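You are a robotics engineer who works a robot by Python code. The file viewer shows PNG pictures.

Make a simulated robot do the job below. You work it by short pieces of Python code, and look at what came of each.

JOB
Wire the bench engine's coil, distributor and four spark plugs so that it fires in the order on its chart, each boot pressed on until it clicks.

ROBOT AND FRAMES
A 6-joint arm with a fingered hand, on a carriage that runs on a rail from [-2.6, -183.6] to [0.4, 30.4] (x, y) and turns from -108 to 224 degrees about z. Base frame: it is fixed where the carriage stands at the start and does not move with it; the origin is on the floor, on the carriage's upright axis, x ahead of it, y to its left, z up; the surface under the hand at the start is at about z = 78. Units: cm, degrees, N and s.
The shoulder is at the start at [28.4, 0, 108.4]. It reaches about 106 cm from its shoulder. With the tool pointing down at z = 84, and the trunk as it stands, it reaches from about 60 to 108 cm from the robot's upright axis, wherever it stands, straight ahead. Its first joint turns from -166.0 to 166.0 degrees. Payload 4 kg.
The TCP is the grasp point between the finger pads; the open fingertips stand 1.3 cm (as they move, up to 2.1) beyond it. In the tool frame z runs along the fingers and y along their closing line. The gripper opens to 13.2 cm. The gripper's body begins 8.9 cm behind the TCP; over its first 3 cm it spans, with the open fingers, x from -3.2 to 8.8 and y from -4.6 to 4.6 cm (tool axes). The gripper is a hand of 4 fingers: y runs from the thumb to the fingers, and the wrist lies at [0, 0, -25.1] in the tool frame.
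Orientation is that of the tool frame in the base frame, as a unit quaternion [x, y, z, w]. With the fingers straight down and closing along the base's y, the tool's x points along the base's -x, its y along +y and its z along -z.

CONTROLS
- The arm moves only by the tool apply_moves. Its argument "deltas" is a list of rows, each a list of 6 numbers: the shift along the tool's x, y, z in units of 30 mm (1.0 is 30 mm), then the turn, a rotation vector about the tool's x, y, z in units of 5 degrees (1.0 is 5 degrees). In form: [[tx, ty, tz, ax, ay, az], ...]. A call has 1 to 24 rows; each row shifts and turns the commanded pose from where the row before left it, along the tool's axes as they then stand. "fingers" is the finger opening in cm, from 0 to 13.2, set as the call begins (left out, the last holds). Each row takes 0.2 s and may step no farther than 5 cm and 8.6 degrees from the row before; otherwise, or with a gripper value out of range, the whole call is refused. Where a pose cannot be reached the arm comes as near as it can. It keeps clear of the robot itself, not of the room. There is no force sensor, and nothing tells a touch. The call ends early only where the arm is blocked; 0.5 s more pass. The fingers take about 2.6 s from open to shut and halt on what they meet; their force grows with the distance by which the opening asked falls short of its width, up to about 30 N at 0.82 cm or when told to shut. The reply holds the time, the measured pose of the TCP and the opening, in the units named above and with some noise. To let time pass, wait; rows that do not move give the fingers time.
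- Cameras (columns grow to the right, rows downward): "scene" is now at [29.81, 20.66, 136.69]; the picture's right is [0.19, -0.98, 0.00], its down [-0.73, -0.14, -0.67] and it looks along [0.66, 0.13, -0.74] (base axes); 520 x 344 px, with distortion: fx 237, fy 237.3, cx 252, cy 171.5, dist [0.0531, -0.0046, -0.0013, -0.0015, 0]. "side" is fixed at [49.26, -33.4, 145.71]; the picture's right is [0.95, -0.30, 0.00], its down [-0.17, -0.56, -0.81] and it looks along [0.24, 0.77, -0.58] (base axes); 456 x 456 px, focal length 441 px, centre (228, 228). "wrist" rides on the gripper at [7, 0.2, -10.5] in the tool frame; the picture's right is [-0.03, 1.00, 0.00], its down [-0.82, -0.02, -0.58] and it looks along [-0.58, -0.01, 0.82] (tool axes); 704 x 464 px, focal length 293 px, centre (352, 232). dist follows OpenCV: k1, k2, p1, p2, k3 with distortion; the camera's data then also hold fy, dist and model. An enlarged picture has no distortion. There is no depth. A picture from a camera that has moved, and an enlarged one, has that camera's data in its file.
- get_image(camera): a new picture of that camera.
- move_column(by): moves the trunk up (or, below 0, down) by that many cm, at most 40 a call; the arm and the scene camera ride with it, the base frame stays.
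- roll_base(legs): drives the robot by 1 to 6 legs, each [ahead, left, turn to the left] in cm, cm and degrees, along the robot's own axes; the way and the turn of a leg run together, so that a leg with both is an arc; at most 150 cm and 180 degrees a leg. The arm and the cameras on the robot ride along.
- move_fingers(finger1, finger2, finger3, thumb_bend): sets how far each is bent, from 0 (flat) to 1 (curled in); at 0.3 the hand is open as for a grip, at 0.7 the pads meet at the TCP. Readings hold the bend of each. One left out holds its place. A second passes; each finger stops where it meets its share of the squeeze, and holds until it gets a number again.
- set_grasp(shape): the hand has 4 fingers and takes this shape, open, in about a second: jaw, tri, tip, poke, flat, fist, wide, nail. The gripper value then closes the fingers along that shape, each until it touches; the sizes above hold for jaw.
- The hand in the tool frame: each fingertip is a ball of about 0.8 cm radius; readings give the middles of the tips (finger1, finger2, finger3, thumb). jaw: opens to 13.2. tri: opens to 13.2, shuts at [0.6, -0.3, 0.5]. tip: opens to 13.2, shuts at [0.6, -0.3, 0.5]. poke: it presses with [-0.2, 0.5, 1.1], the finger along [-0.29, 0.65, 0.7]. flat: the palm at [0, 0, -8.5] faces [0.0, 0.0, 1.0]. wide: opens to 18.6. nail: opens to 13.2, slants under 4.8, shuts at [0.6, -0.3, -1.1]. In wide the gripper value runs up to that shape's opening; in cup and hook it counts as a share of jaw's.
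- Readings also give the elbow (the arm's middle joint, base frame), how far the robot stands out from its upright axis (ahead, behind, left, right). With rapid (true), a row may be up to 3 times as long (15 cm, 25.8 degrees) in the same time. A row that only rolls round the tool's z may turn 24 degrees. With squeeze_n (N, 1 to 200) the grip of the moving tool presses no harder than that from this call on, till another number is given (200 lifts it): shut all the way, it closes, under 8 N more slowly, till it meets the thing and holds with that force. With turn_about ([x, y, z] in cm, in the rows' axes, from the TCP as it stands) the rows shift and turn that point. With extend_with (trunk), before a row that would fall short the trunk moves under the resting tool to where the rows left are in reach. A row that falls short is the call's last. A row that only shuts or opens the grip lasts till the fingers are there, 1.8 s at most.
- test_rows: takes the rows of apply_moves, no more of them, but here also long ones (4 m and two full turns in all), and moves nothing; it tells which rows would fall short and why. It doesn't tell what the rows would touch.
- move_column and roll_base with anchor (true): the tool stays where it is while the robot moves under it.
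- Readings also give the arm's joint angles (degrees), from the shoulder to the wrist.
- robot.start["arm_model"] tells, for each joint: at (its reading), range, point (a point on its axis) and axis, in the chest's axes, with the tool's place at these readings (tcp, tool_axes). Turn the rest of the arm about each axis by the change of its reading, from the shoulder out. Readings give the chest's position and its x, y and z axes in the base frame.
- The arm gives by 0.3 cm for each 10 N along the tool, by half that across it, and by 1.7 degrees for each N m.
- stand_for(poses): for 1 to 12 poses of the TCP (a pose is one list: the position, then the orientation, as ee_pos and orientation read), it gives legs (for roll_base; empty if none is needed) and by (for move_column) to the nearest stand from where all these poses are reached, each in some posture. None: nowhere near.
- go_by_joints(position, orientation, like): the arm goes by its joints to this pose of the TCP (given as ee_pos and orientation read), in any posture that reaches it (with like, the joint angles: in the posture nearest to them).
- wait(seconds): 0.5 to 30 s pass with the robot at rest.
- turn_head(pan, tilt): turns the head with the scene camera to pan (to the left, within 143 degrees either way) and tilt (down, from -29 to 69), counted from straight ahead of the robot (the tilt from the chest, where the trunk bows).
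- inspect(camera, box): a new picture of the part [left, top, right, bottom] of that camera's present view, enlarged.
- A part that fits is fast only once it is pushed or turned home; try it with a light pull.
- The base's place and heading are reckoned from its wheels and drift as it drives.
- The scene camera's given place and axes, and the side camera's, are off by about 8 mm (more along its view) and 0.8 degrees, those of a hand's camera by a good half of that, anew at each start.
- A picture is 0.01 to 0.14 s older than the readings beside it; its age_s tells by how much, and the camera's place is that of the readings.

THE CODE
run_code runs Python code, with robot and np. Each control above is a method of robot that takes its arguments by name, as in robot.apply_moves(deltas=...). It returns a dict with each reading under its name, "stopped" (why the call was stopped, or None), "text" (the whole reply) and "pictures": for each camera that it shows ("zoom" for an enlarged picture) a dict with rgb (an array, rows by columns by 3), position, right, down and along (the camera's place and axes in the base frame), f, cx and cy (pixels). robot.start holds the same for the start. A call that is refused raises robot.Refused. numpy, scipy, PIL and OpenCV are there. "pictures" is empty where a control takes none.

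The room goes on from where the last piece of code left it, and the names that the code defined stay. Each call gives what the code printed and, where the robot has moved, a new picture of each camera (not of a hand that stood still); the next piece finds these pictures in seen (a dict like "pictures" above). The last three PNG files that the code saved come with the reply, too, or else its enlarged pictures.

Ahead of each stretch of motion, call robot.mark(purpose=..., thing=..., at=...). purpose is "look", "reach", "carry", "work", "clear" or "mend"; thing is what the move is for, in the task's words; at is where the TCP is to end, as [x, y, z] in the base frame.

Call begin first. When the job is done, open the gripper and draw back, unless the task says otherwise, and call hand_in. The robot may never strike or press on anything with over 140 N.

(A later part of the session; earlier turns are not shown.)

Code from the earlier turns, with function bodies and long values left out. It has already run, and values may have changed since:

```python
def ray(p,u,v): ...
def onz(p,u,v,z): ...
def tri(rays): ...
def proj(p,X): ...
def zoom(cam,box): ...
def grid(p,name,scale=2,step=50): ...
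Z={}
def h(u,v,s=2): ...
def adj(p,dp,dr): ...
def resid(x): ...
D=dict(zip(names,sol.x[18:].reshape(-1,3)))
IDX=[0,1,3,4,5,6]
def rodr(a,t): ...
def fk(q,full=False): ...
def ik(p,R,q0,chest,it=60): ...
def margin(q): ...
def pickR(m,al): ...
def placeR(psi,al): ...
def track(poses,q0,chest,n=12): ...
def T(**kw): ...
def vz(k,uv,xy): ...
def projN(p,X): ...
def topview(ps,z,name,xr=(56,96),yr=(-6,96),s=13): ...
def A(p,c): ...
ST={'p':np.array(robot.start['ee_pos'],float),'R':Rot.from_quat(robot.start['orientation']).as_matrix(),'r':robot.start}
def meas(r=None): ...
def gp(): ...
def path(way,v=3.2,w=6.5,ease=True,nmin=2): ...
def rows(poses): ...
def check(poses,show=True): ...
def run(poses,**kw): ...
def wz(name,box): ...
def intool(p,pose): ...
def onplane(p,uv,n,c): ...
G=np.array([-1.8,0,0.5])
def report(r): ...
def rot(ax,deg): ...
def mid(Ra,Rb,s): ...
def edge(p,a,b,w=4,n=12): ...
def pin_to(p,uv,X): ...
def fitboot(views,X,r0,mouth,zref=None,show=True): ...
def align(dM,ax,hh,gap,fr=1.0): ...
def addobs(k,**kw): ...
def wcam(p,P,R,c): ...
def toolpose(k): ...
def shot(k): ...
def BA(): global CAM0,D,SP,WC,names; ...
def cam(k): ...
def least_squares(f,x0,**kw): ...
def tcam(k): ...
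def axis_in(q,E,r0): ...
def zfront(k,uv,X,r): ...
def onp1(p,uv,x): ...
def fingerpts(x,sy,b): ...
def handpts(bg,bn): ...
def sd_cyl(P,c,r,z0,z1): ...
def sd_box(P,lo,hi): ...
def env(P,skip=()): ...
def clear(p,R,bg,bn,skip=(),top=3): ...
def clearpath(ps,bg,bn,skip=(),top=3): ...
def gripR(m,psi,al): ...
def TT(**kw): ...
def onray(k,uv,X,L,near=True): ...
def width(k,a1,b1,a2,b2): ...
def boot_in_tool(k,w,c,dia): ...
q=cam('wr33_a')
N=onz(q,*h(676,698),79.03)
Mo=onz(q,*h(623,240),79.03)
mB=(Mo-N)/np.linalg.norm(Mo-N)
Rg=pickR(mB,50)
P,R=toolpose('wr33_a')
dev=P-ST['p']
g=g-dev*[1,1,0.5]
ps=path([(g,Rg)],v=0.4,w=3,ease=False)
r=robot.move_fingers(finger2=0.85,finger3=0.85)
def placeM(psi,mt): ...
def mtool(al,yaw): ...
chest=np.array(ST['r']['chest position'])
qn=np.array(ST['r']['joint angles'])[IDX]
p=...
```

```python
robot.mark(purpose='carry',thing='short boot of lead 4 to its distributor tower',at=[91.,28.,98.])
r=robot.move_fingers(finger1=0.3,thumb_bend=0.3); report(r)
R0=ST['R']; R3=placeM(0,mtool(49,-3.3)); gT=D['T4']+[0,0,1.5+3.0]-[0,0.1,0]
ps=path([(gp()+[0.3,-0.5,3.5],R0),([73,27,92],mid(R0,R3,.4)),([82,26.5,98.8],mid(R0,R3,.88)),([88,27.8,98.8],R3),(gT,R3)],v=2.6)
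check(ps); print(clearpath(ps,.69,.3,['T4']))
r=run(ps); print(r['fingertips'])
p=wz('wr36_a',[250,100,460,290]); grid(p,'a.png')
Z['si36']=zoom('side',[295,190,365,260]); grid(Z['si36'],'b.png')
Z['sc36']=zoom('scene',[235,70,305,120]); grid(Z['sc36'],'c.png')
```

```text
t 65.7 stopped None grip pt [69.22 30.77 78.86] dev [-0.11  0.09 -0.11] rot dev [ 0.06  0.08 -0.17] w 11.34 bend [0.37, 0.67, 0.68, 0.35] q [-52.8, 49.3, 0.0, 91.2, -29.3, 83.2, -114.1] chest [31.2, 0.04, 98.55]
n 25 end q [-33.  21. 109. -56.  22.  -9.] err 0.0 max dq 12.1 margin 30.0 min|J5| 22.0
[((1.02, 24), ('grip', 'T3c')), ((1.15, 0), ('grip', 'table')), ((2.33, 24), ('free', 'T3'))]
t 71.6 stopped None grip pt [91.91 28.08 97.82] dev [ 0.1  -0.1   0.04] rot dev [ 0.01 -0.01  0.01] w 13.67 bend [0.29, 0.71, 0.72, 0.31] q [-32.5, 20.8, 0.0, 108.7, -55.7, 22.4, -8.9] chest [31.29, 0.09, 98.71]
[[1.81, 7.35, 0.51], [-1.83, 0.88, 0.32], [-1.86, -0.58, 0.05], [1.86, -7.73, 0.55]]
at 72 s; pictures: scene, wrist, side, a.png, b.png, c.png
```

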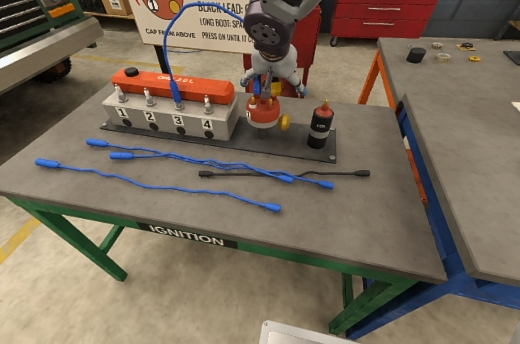

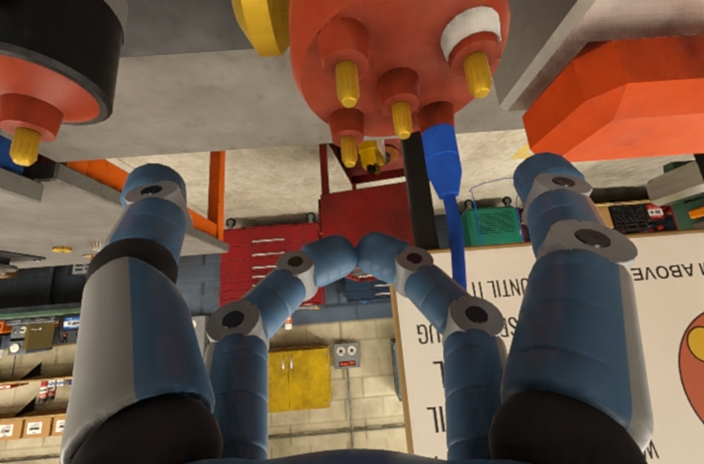

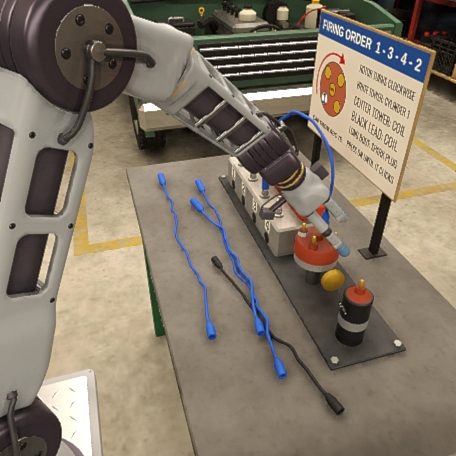

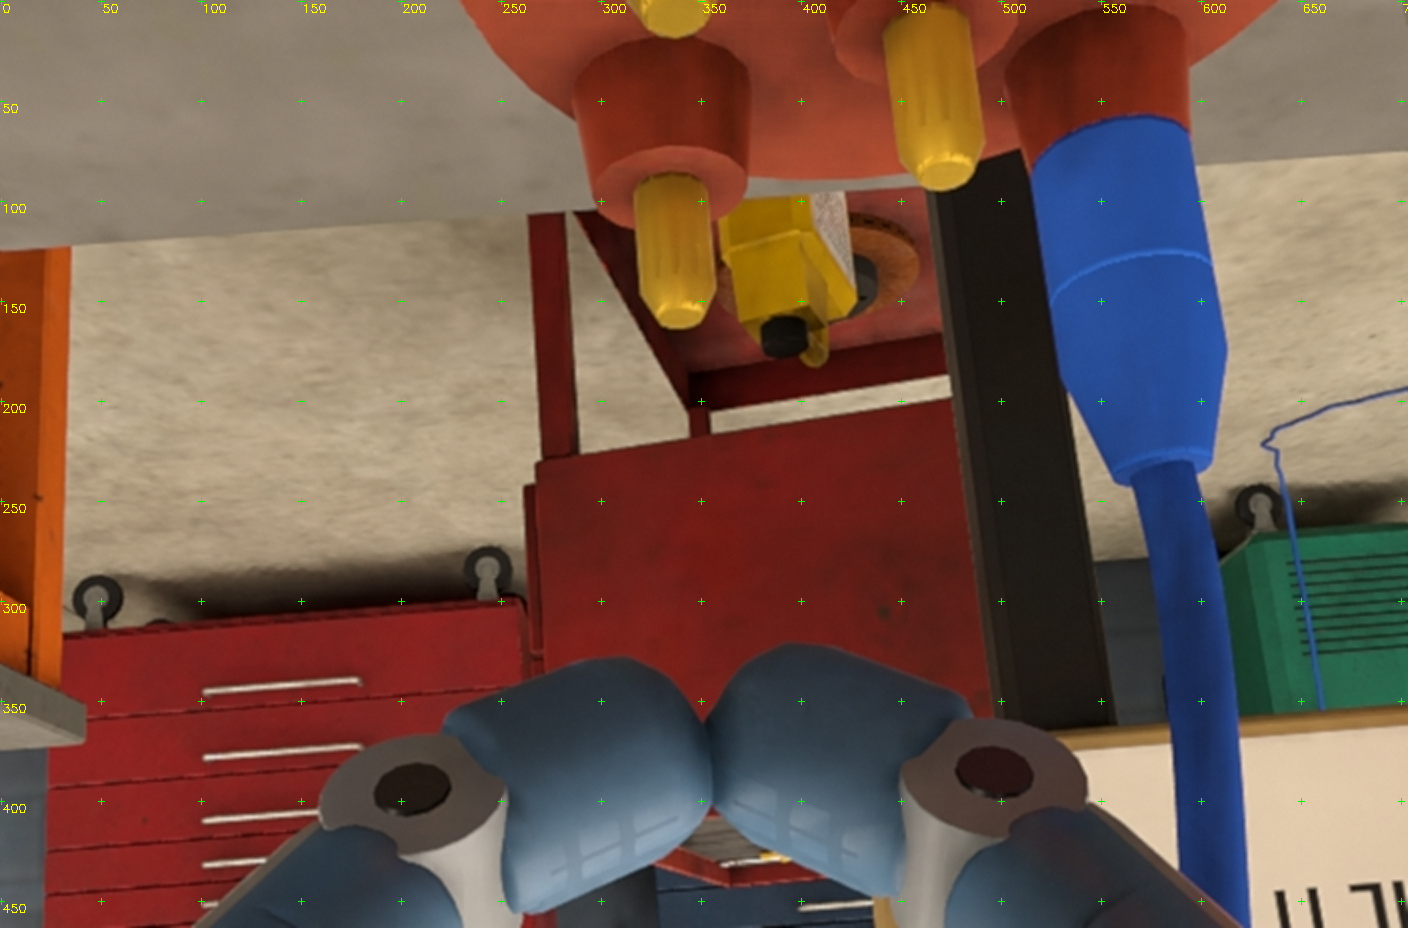

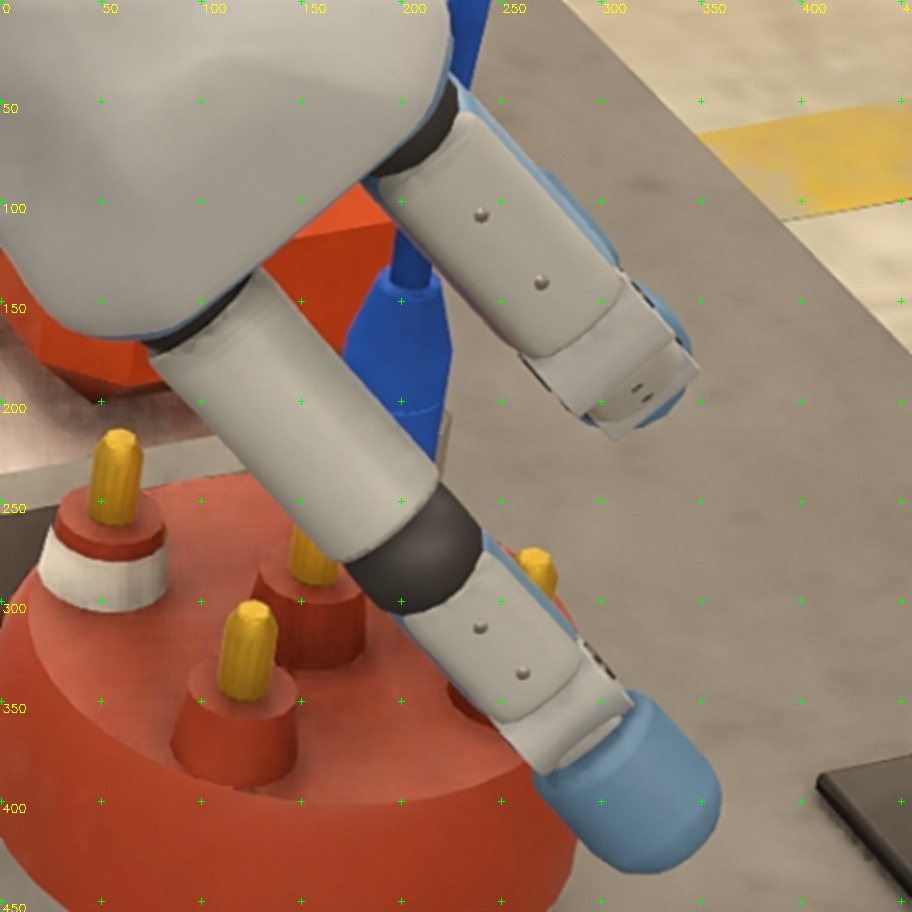

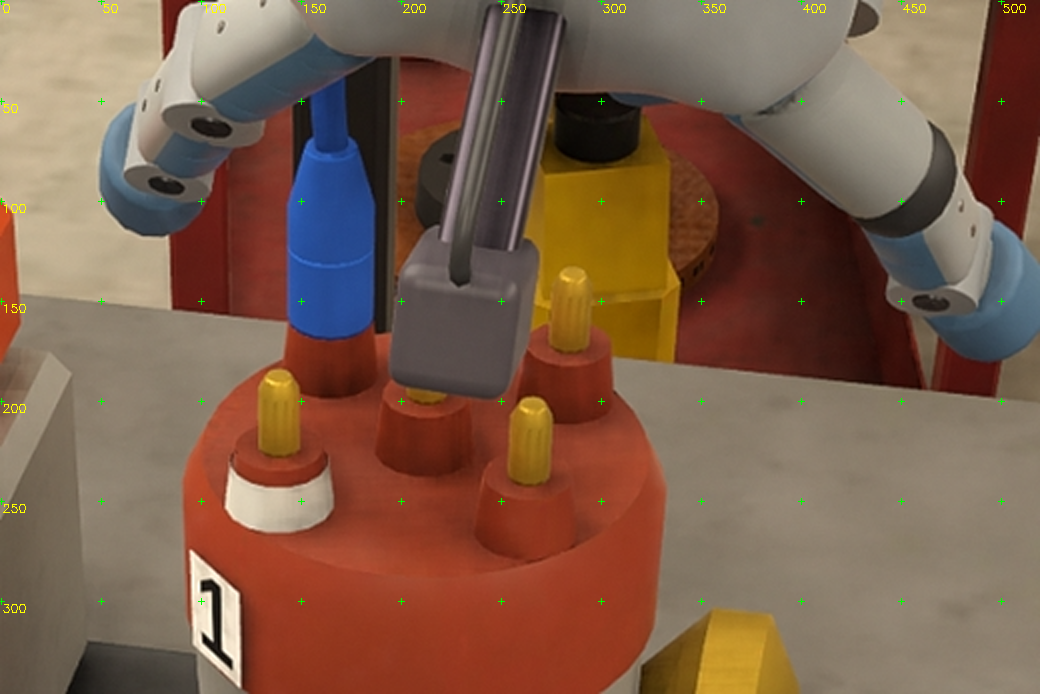

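```python
def SC(b): return A(zoom('scene',b),'sc')
topview([SC(b) for b in ([20,110,220,240],[190,130,390,250])],78.8,'top.png')
Z['sc37']=zoom('scene',[85,130,165,180]); grid(Z['sc37'],'a.png')
Z['si37']=zoom('side',[170,170,240,240]); grid(Z['si37'],'b.png')
```

```text
at 72 s; pictures: top.png, a.png, b.png
```

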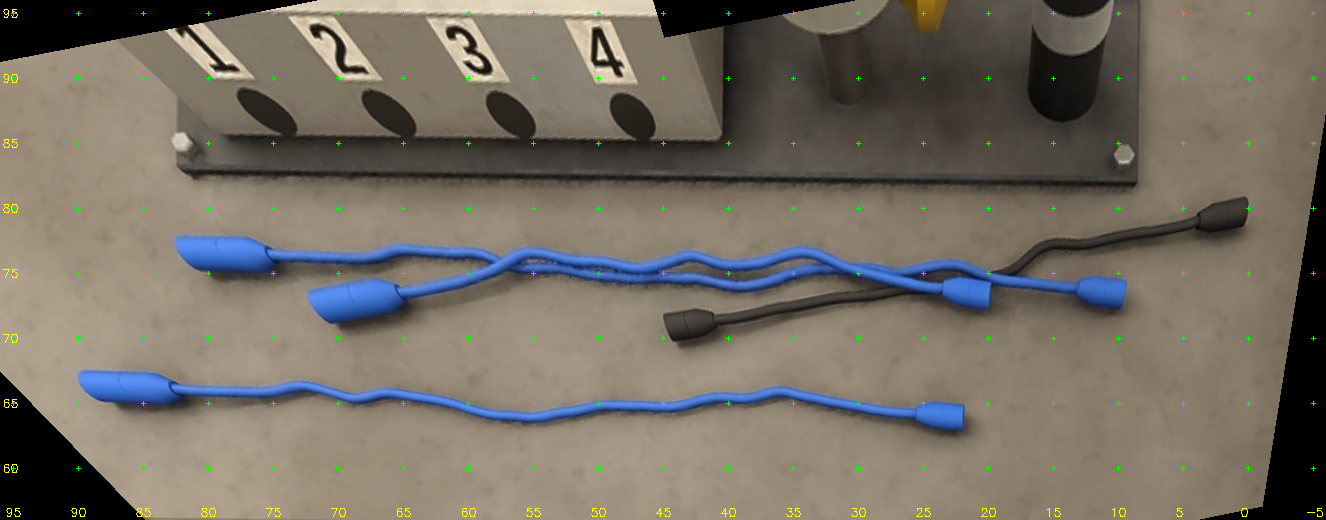

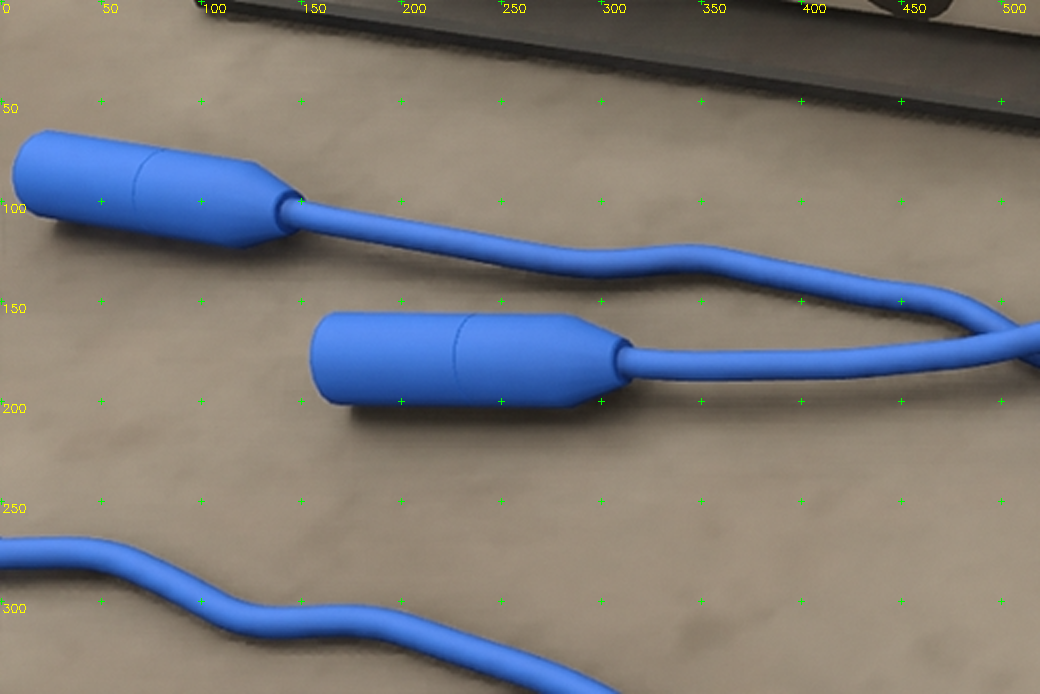

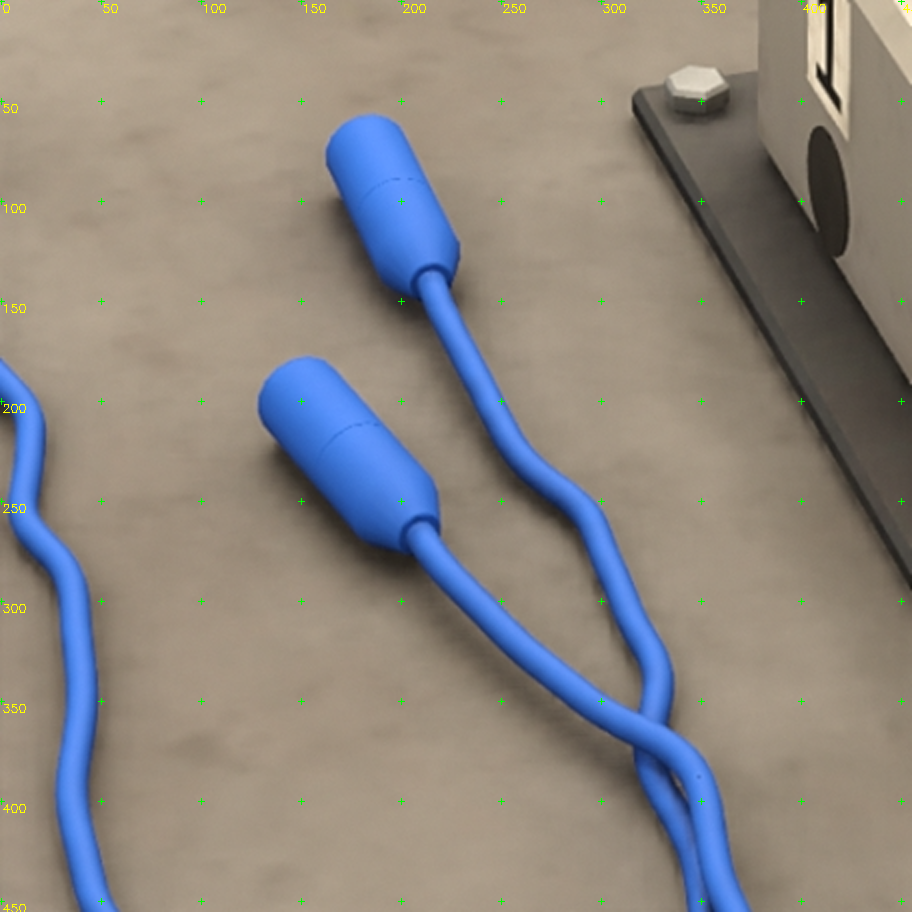

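```python
N=TT(sc37=(625,362),si37=(420,534)); Mo=TT(sc37=(335,359),si37=(299,397))
mB=Mo-N; mB[2]=0; mB/=np.linalg.norm(mB); print(mB)
Rg=pickR(mB,42); gB=N+1.9*mB; gB[2]=79.0; R0=ST['R']
ps=path([(gp()+[-4,0,2.0],R0),([77,38,99],mid(R0,Rg,.4)),([73,58,90],mid(R0,Rg,.9)),(gB+[0,-1.0,3.5],Rg)])
check(ps); print(clearpath(ps,.66,.3))
robot.mark(purpose='mend',thing='long boot of the lead for spark plug 4',at=[float(x) for x in ps[-1][0]])
r=run(ps,fingers=2.7); print(r['fingertips'])
p=wz('wr38_a',[250,130,460,310]); grid(p,'a.png')
```

```text
[73.26 64.92 79.05] [0.02, 0.02]
[72.2  71.13 78.95] [0.0, 0.0]
[-0.17  0.99  0.  ]
n 22 end q [-49.  50.  79.  58.  38.  -5.] err 0.0 max dq 9.7 margin 33.0 min|J5| 23.0
[((1.65, 0), ('grip', 'T3c')), ((3.06, 0), ('free', 'T1')), ((3.3, 0), ('free', 'T3'))]
t 76.4 stopped None grip pt [73.07 66.18 82.55] dev [0.13 0.39 0.05] rot dev [ 0.   -0.15 -0.07] w 2.66 bend [0.62, 0.62, 0.62, 0.62] q [-48.8, 50.2, 0.0, 77.4, 57.3, 37.9, -3.4] chest [31.29, 0.09, 98.71]
[[1.85, 2.18, 0.52], [-1.74, 2.29, 0.51], [-1.78, -2.16, 0.5], [1.8, -2.08, 0.49]]
at 76 s; pictures: scene, wrist, side, a.png
```

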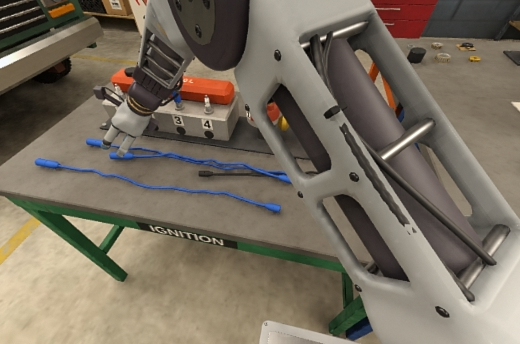

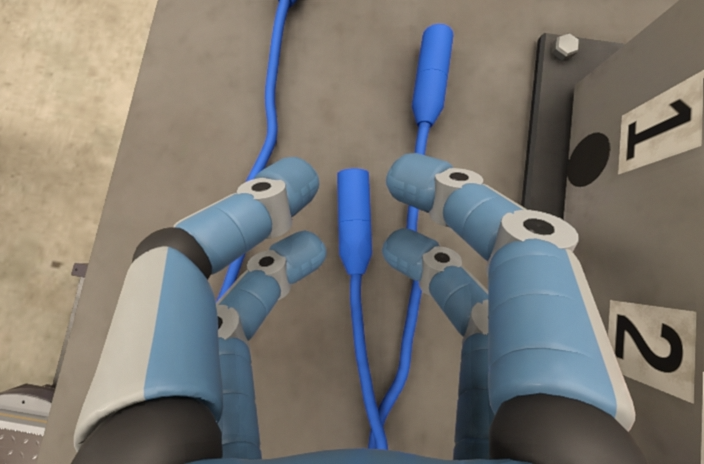

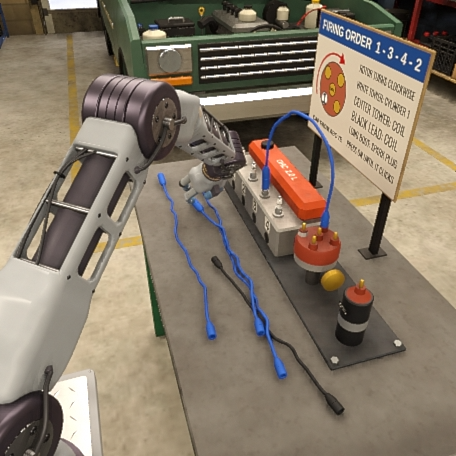

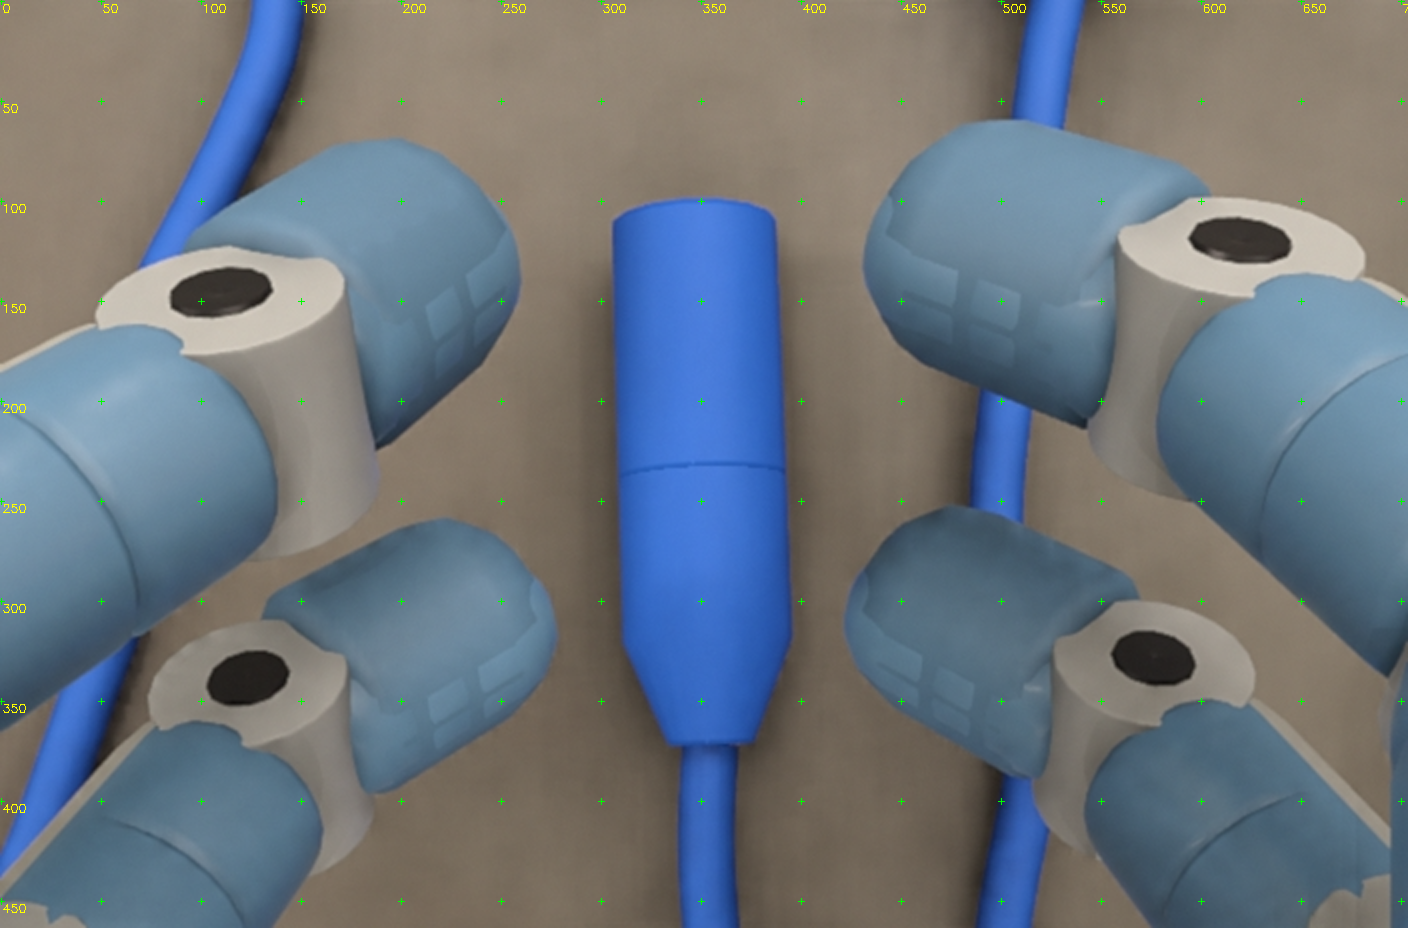

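```python
q=cam('wr38_a'); N=onz(q,*h(711,744),79.0); Mo=onz(q,*h(694,221),79.0); mB=(Mo-N)/np.linalg.norm(Mo-N); print(N,Mo,mB)
Rg=pickR(mB,42); P,R=toolpose('wr38_a'); dev=P-ST['p']; print('dev',dev)
g=Mo-4.35*mB; g[2]=78.93; g=g-[dev[0]*.5,dev[1]*.6,0.03]
ps=path([(g+[0,0,1.2],Rg),(g,Rg)],v=1.2)
robot.mark(purpose='reach',thing='long boot of the lead for spark plug 4',at=[float(x) for x in ps[-1][0]])
r=run(ps); print(r['fingertips'])
p=wz('wr39_a',[250,130,460,310]); grid(p,'a.png')
```

```text
[73.35 65.02 79.  ] [72.25 71.15 79.  ] [-0.18  0.98  0.  ]
dev [0.1  0.35 0.06]
t 77.7 stopped None grip pt [73.07 66.99 79.08] dev [0.1  0.34 0.17] rot dev [-0.04 -0.22 -0.14] w 2.64 bend [0.62, 0.62, 0.62, 0.62] q [-49.1, 53.8, 0.0, 76.1, 59.9, 36.8, -6.8] chest [31.28, 0.09, 98.71]
[[1.85, 2.18, 0.52], [-1.78, 2.1, 0.53], [-1.78, -2.16, 0.5], [1.8, -2.08, 0.49]]
at 78 s; pictures: scene, wrist, side, a.png
```

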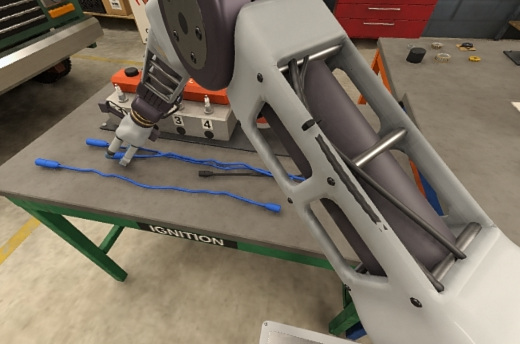

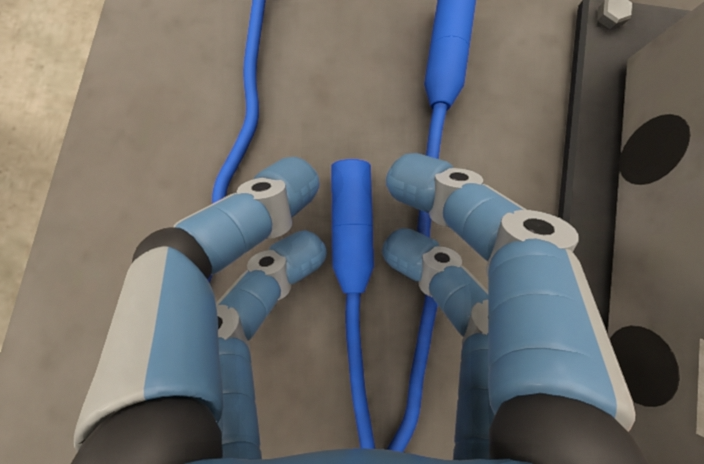

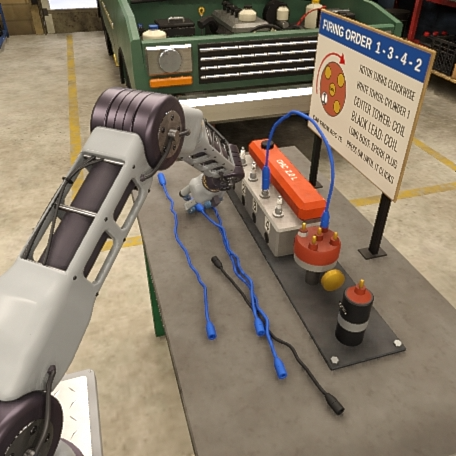

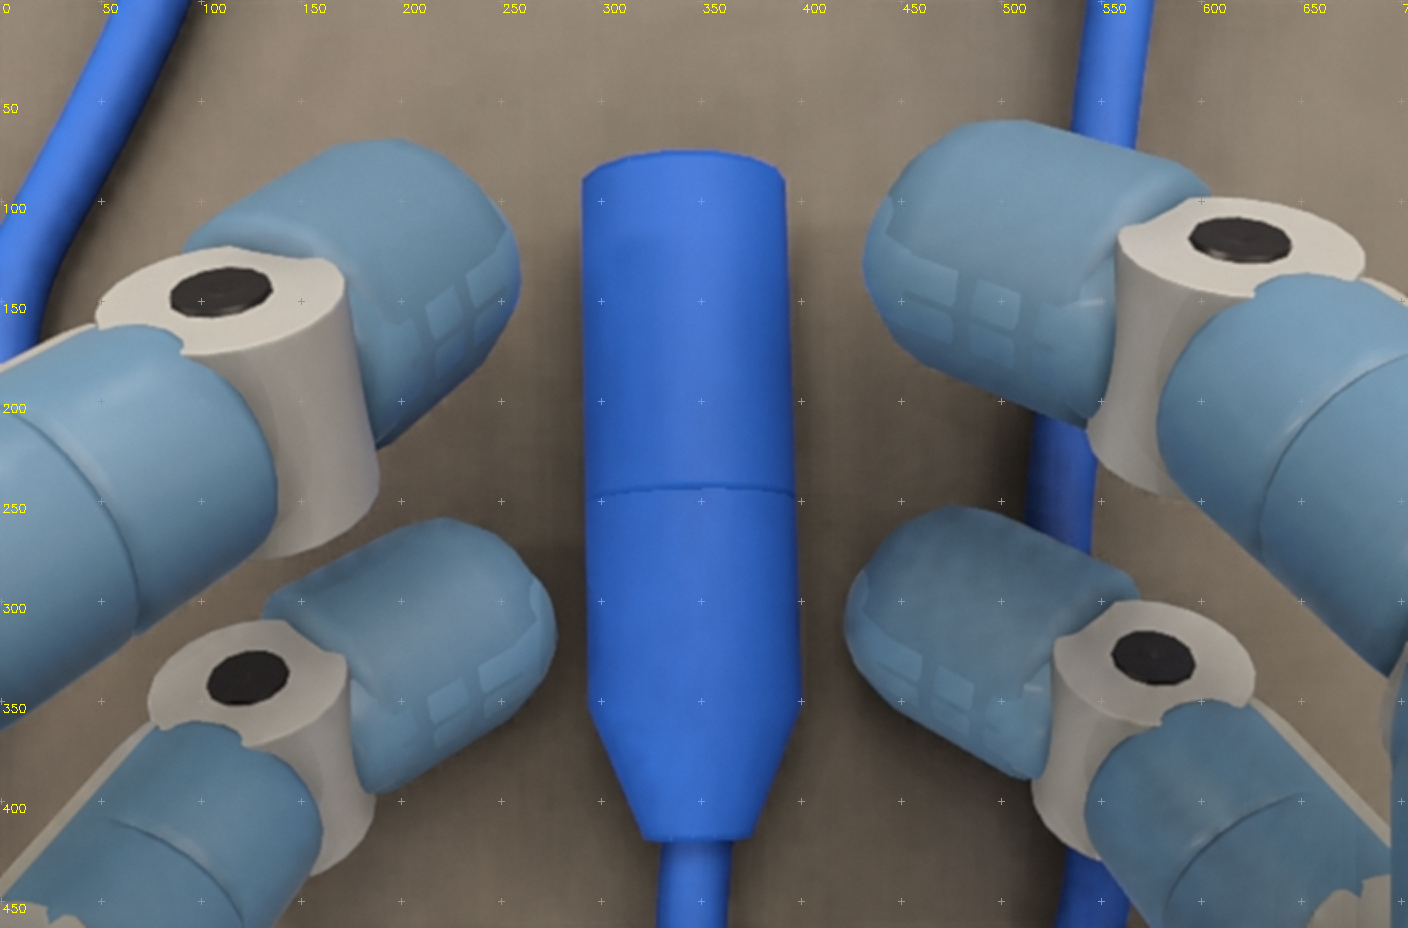

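```python
r=robot.move_fingers(finger2=0.85,finger3=0.85); report(r); print(r['fingertips'])
p=wz('wr40_a',[250,130,460,310]); grid(p,'a.png')
R0=ST['R']; R3=placeM(5,mtool(42,0)); gT=D['P4']+[0,0,1.5+4.35]-[0.1,0.2,0]
ps=path([(gp()+[0,-0.3,3.5],R0),([74.5,62,91.5],mid(R0,R3,.4)),([80,50.5,98],mid(R0,R3,.88)),([84.5,46.5,98.4],R3),(gT,R3)],v=2.4,w=5.5)
check(ps); print(clearpath(ps,.67,.62,['P4']))
robot.mark(purpose='carry',thing='long boot of lead 4 to spark plug 4',at=[float(x) for x in ps[-1][0]])
if r['fingertips'][1][1]-r['fingertips'][2][1]>2.6:
    r=run(ps); print(r['fingertips'])
    p=wz('wr41_a',[250,85,460,305]); grid(p,'b.png')
    Z['si41']=zoom('side',[240,150,315,225]); grid(Z['si41'],'c.png')
    Z['sc41']=zoom('scene',[175,65,245,120])
```

```text
t 78.6 stopped None grip pt [73.   66.83 79.  ] dev [0.03 0.18 0.09] rot dev [-0.04 -0.22 -0.14] w 2.8 bend [0.62, 0.66, 0.66, 0.62] q [-49.1, 53.8, 0.0, 76.1, 59.9, 36.7, -6.9] chest [31.28, 0.09, 98.71]
[[1.85, 2.18, 0.52], [-1.72, 1.64, 0.38], [-1.81, -1.5, 0.46], [1.8, -2.08, 0.49]]
n 26 end q [-51.  30.  98. -68.  35.   8.] err 0.0 max dq 7.7 margin 47.0 min|J5| 35.0
[((1.03, 0), ('grip', 'table')), ((3.35, 0), ('free', 'table')), ((5.03, 25), ('grip', 'P3c'))]
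t 84.8 stopped None grip pt [87.06 46.25 97.79] dev [-0.12  0.28 -0.23] rot dev [ 0.03 -0.2   0.03] w 2.8 bend [0.62, 0.66, 0.66, 0.62] q [-51.3, 30.0, 0.0, 97.5, -68.5, 35.5, 9.0] chest [31.29, 0.09, 98.7]
[[1.85, 2.18, 0.52], [-1.79, 1.49, 0.35], [-1.75, -1.64, 0.4], [1.8, -2.08, 0.49]]
at 85 s; pictures: scene, wrist, side, a.png, b.png, c.png
```

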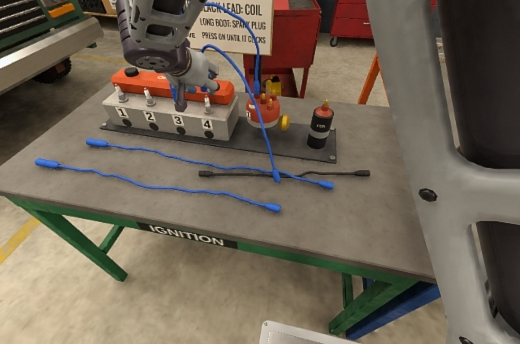

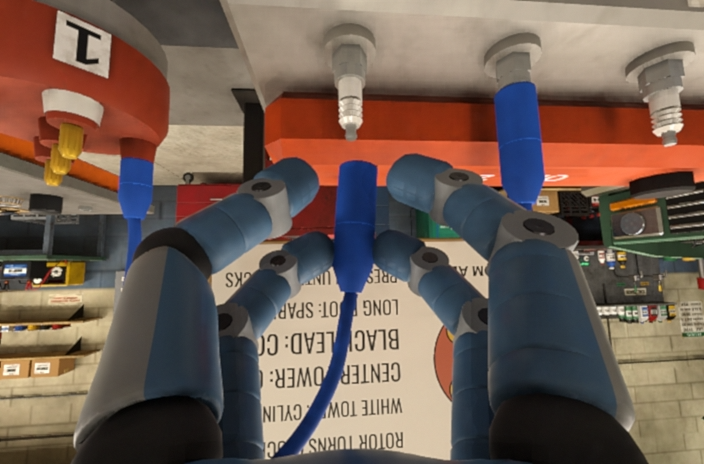

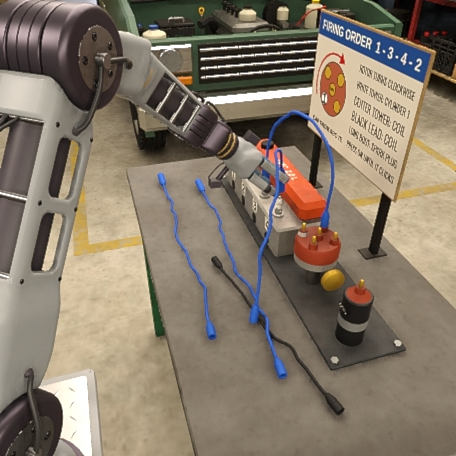

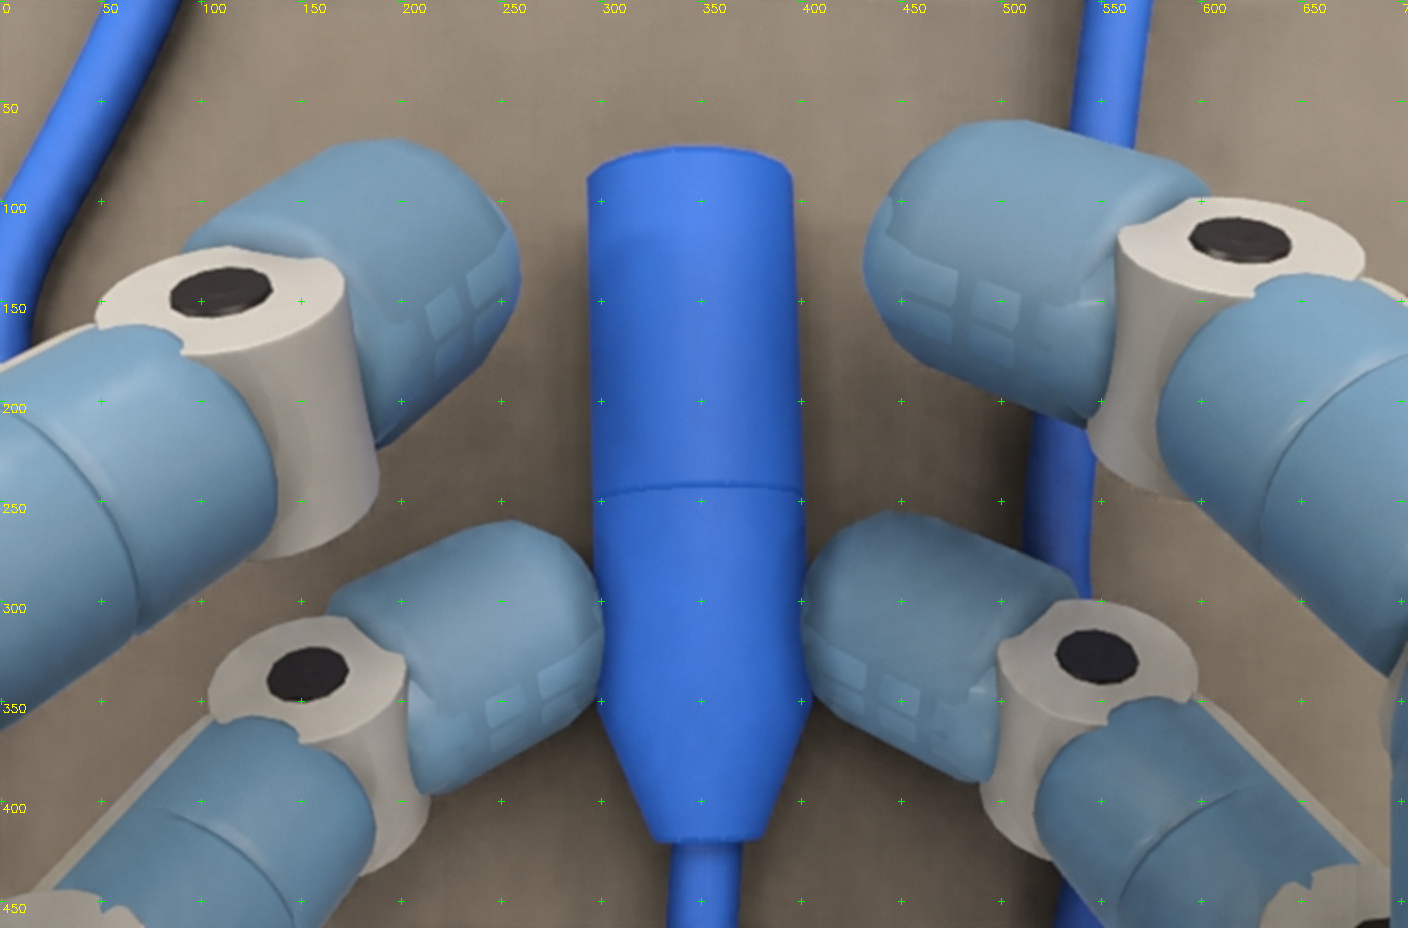

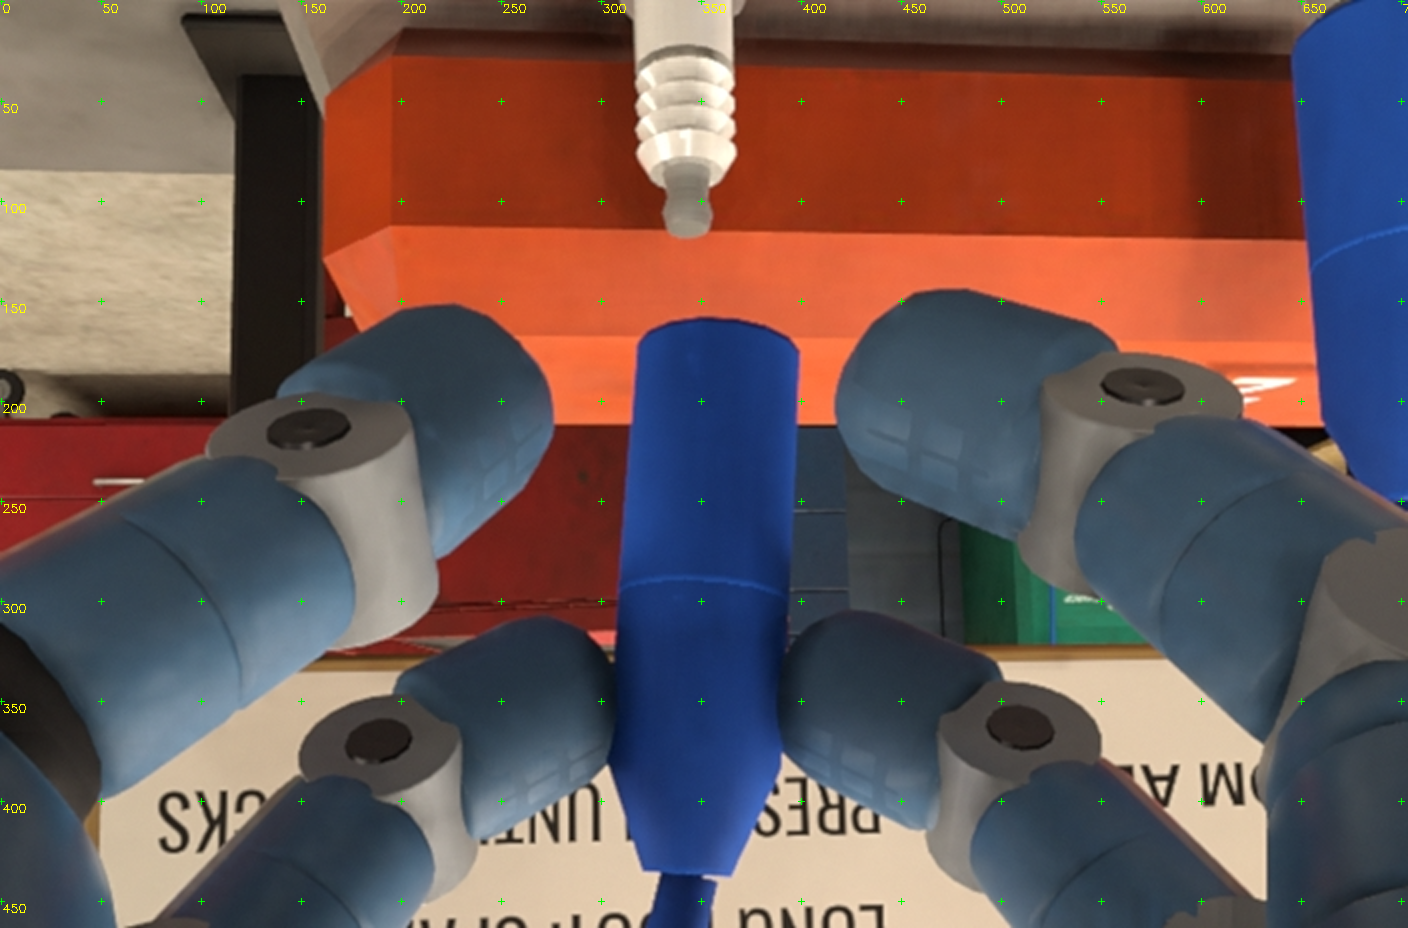

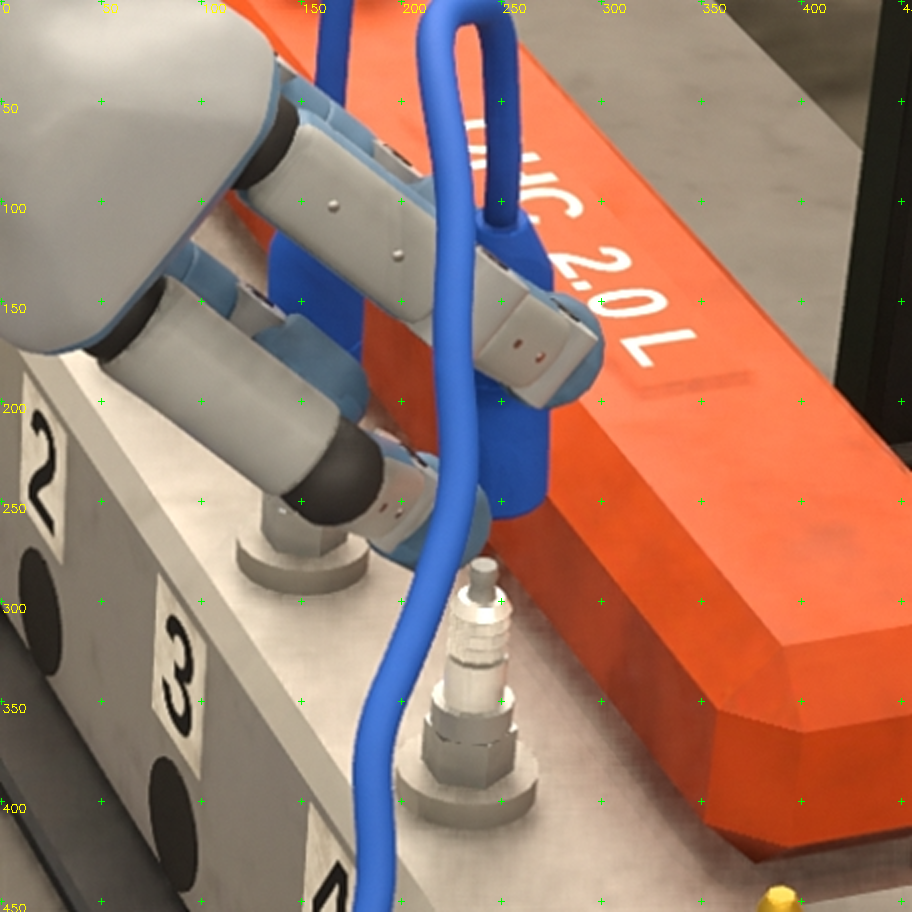

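```python
dM,ax=fitboot([(cam('wr41_a'),(688,228),[((637,365),(617,620),-1),((799,365),(787,620),1)]),
 (cam('si41'),(484,565),[((550,418),(547,490),1),((553,268),(553,288),1)])],D['P4'],0.985,(0,(718,348)))
grid(Z['sc41'],'a.png')
P,R=toolpose('wr41_a'); print('axis at grip rel. tool',R.T@(D['P4']+dM+ax*4.4-P), 'dev',P-ST['p'])
```

```text
cam shift [ 0.03 -0.08  0.06]
cam shift [ 0.   -0.   -0.01]
rms 0.009 r 0.987 mouth - pin [0.27 0.36 1.39] tilt (top toward x,y) deg [-5.7 -5.2]
axis at grip rel. tool [-1.89 -0.11  0.46] dev [-0.09  0.27 -0.2 ]
at 85 s; pictures: a.png
```

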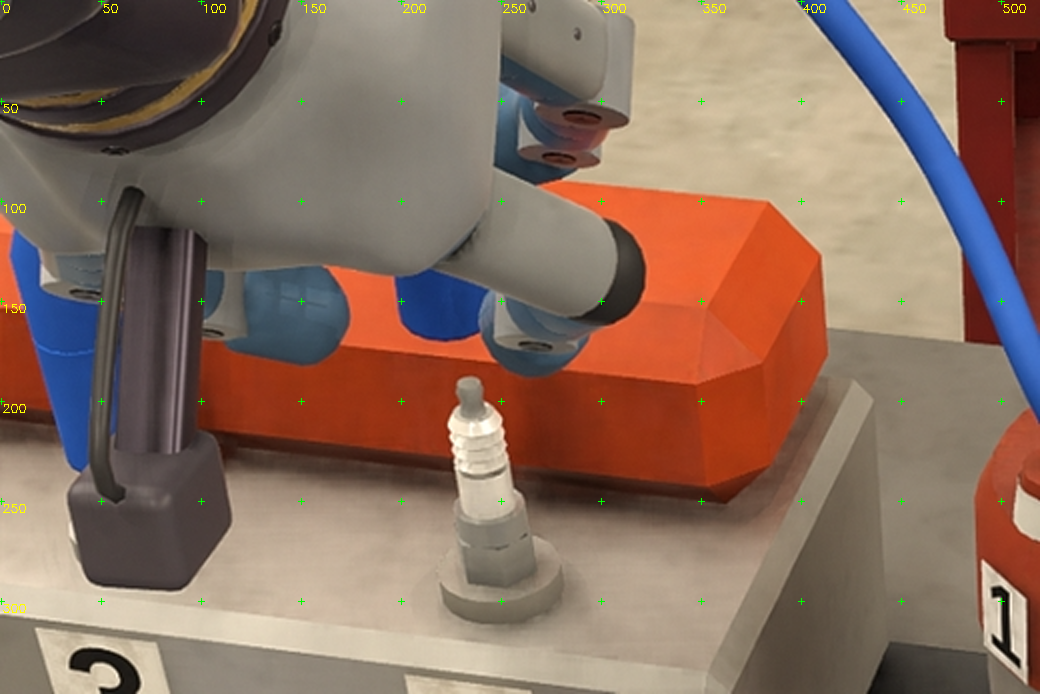

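```python
g,R=align(dM,ax,4.4,0.3); g=g+[-0.05,0.05,-0.15]
ps=path([(g,R)],v=0.5,w=2.5)
robot.mark(purpose='carry',thing='long boot onto spark plug 4',at=[float(x) for x in ps[-1][0]])
r=run(ps)
p=wz('wr42_a',[270,110,440,300]); grid(p,'a.png')
Z['si42']=zoom('side',[240,150,315,225]); grid(Z['si42'],'b.png')
```

```text
t 86.4 stopped None grip pt [87.13 46.22 96.74] dev [-0.15  0.18 -0.09] rot dev [ 0.36 -0.55 -0.01] w 2.8 bend [0.62, 0.66, 0.66, 0.62] q [-50.9, 32.0, 0.0, 92.6, -55.1, 39.5, -6.8] chest [31.28, 0.09, 98.71]
at 86 s; pictures: scene, wrist, side, a.png, b.png
```

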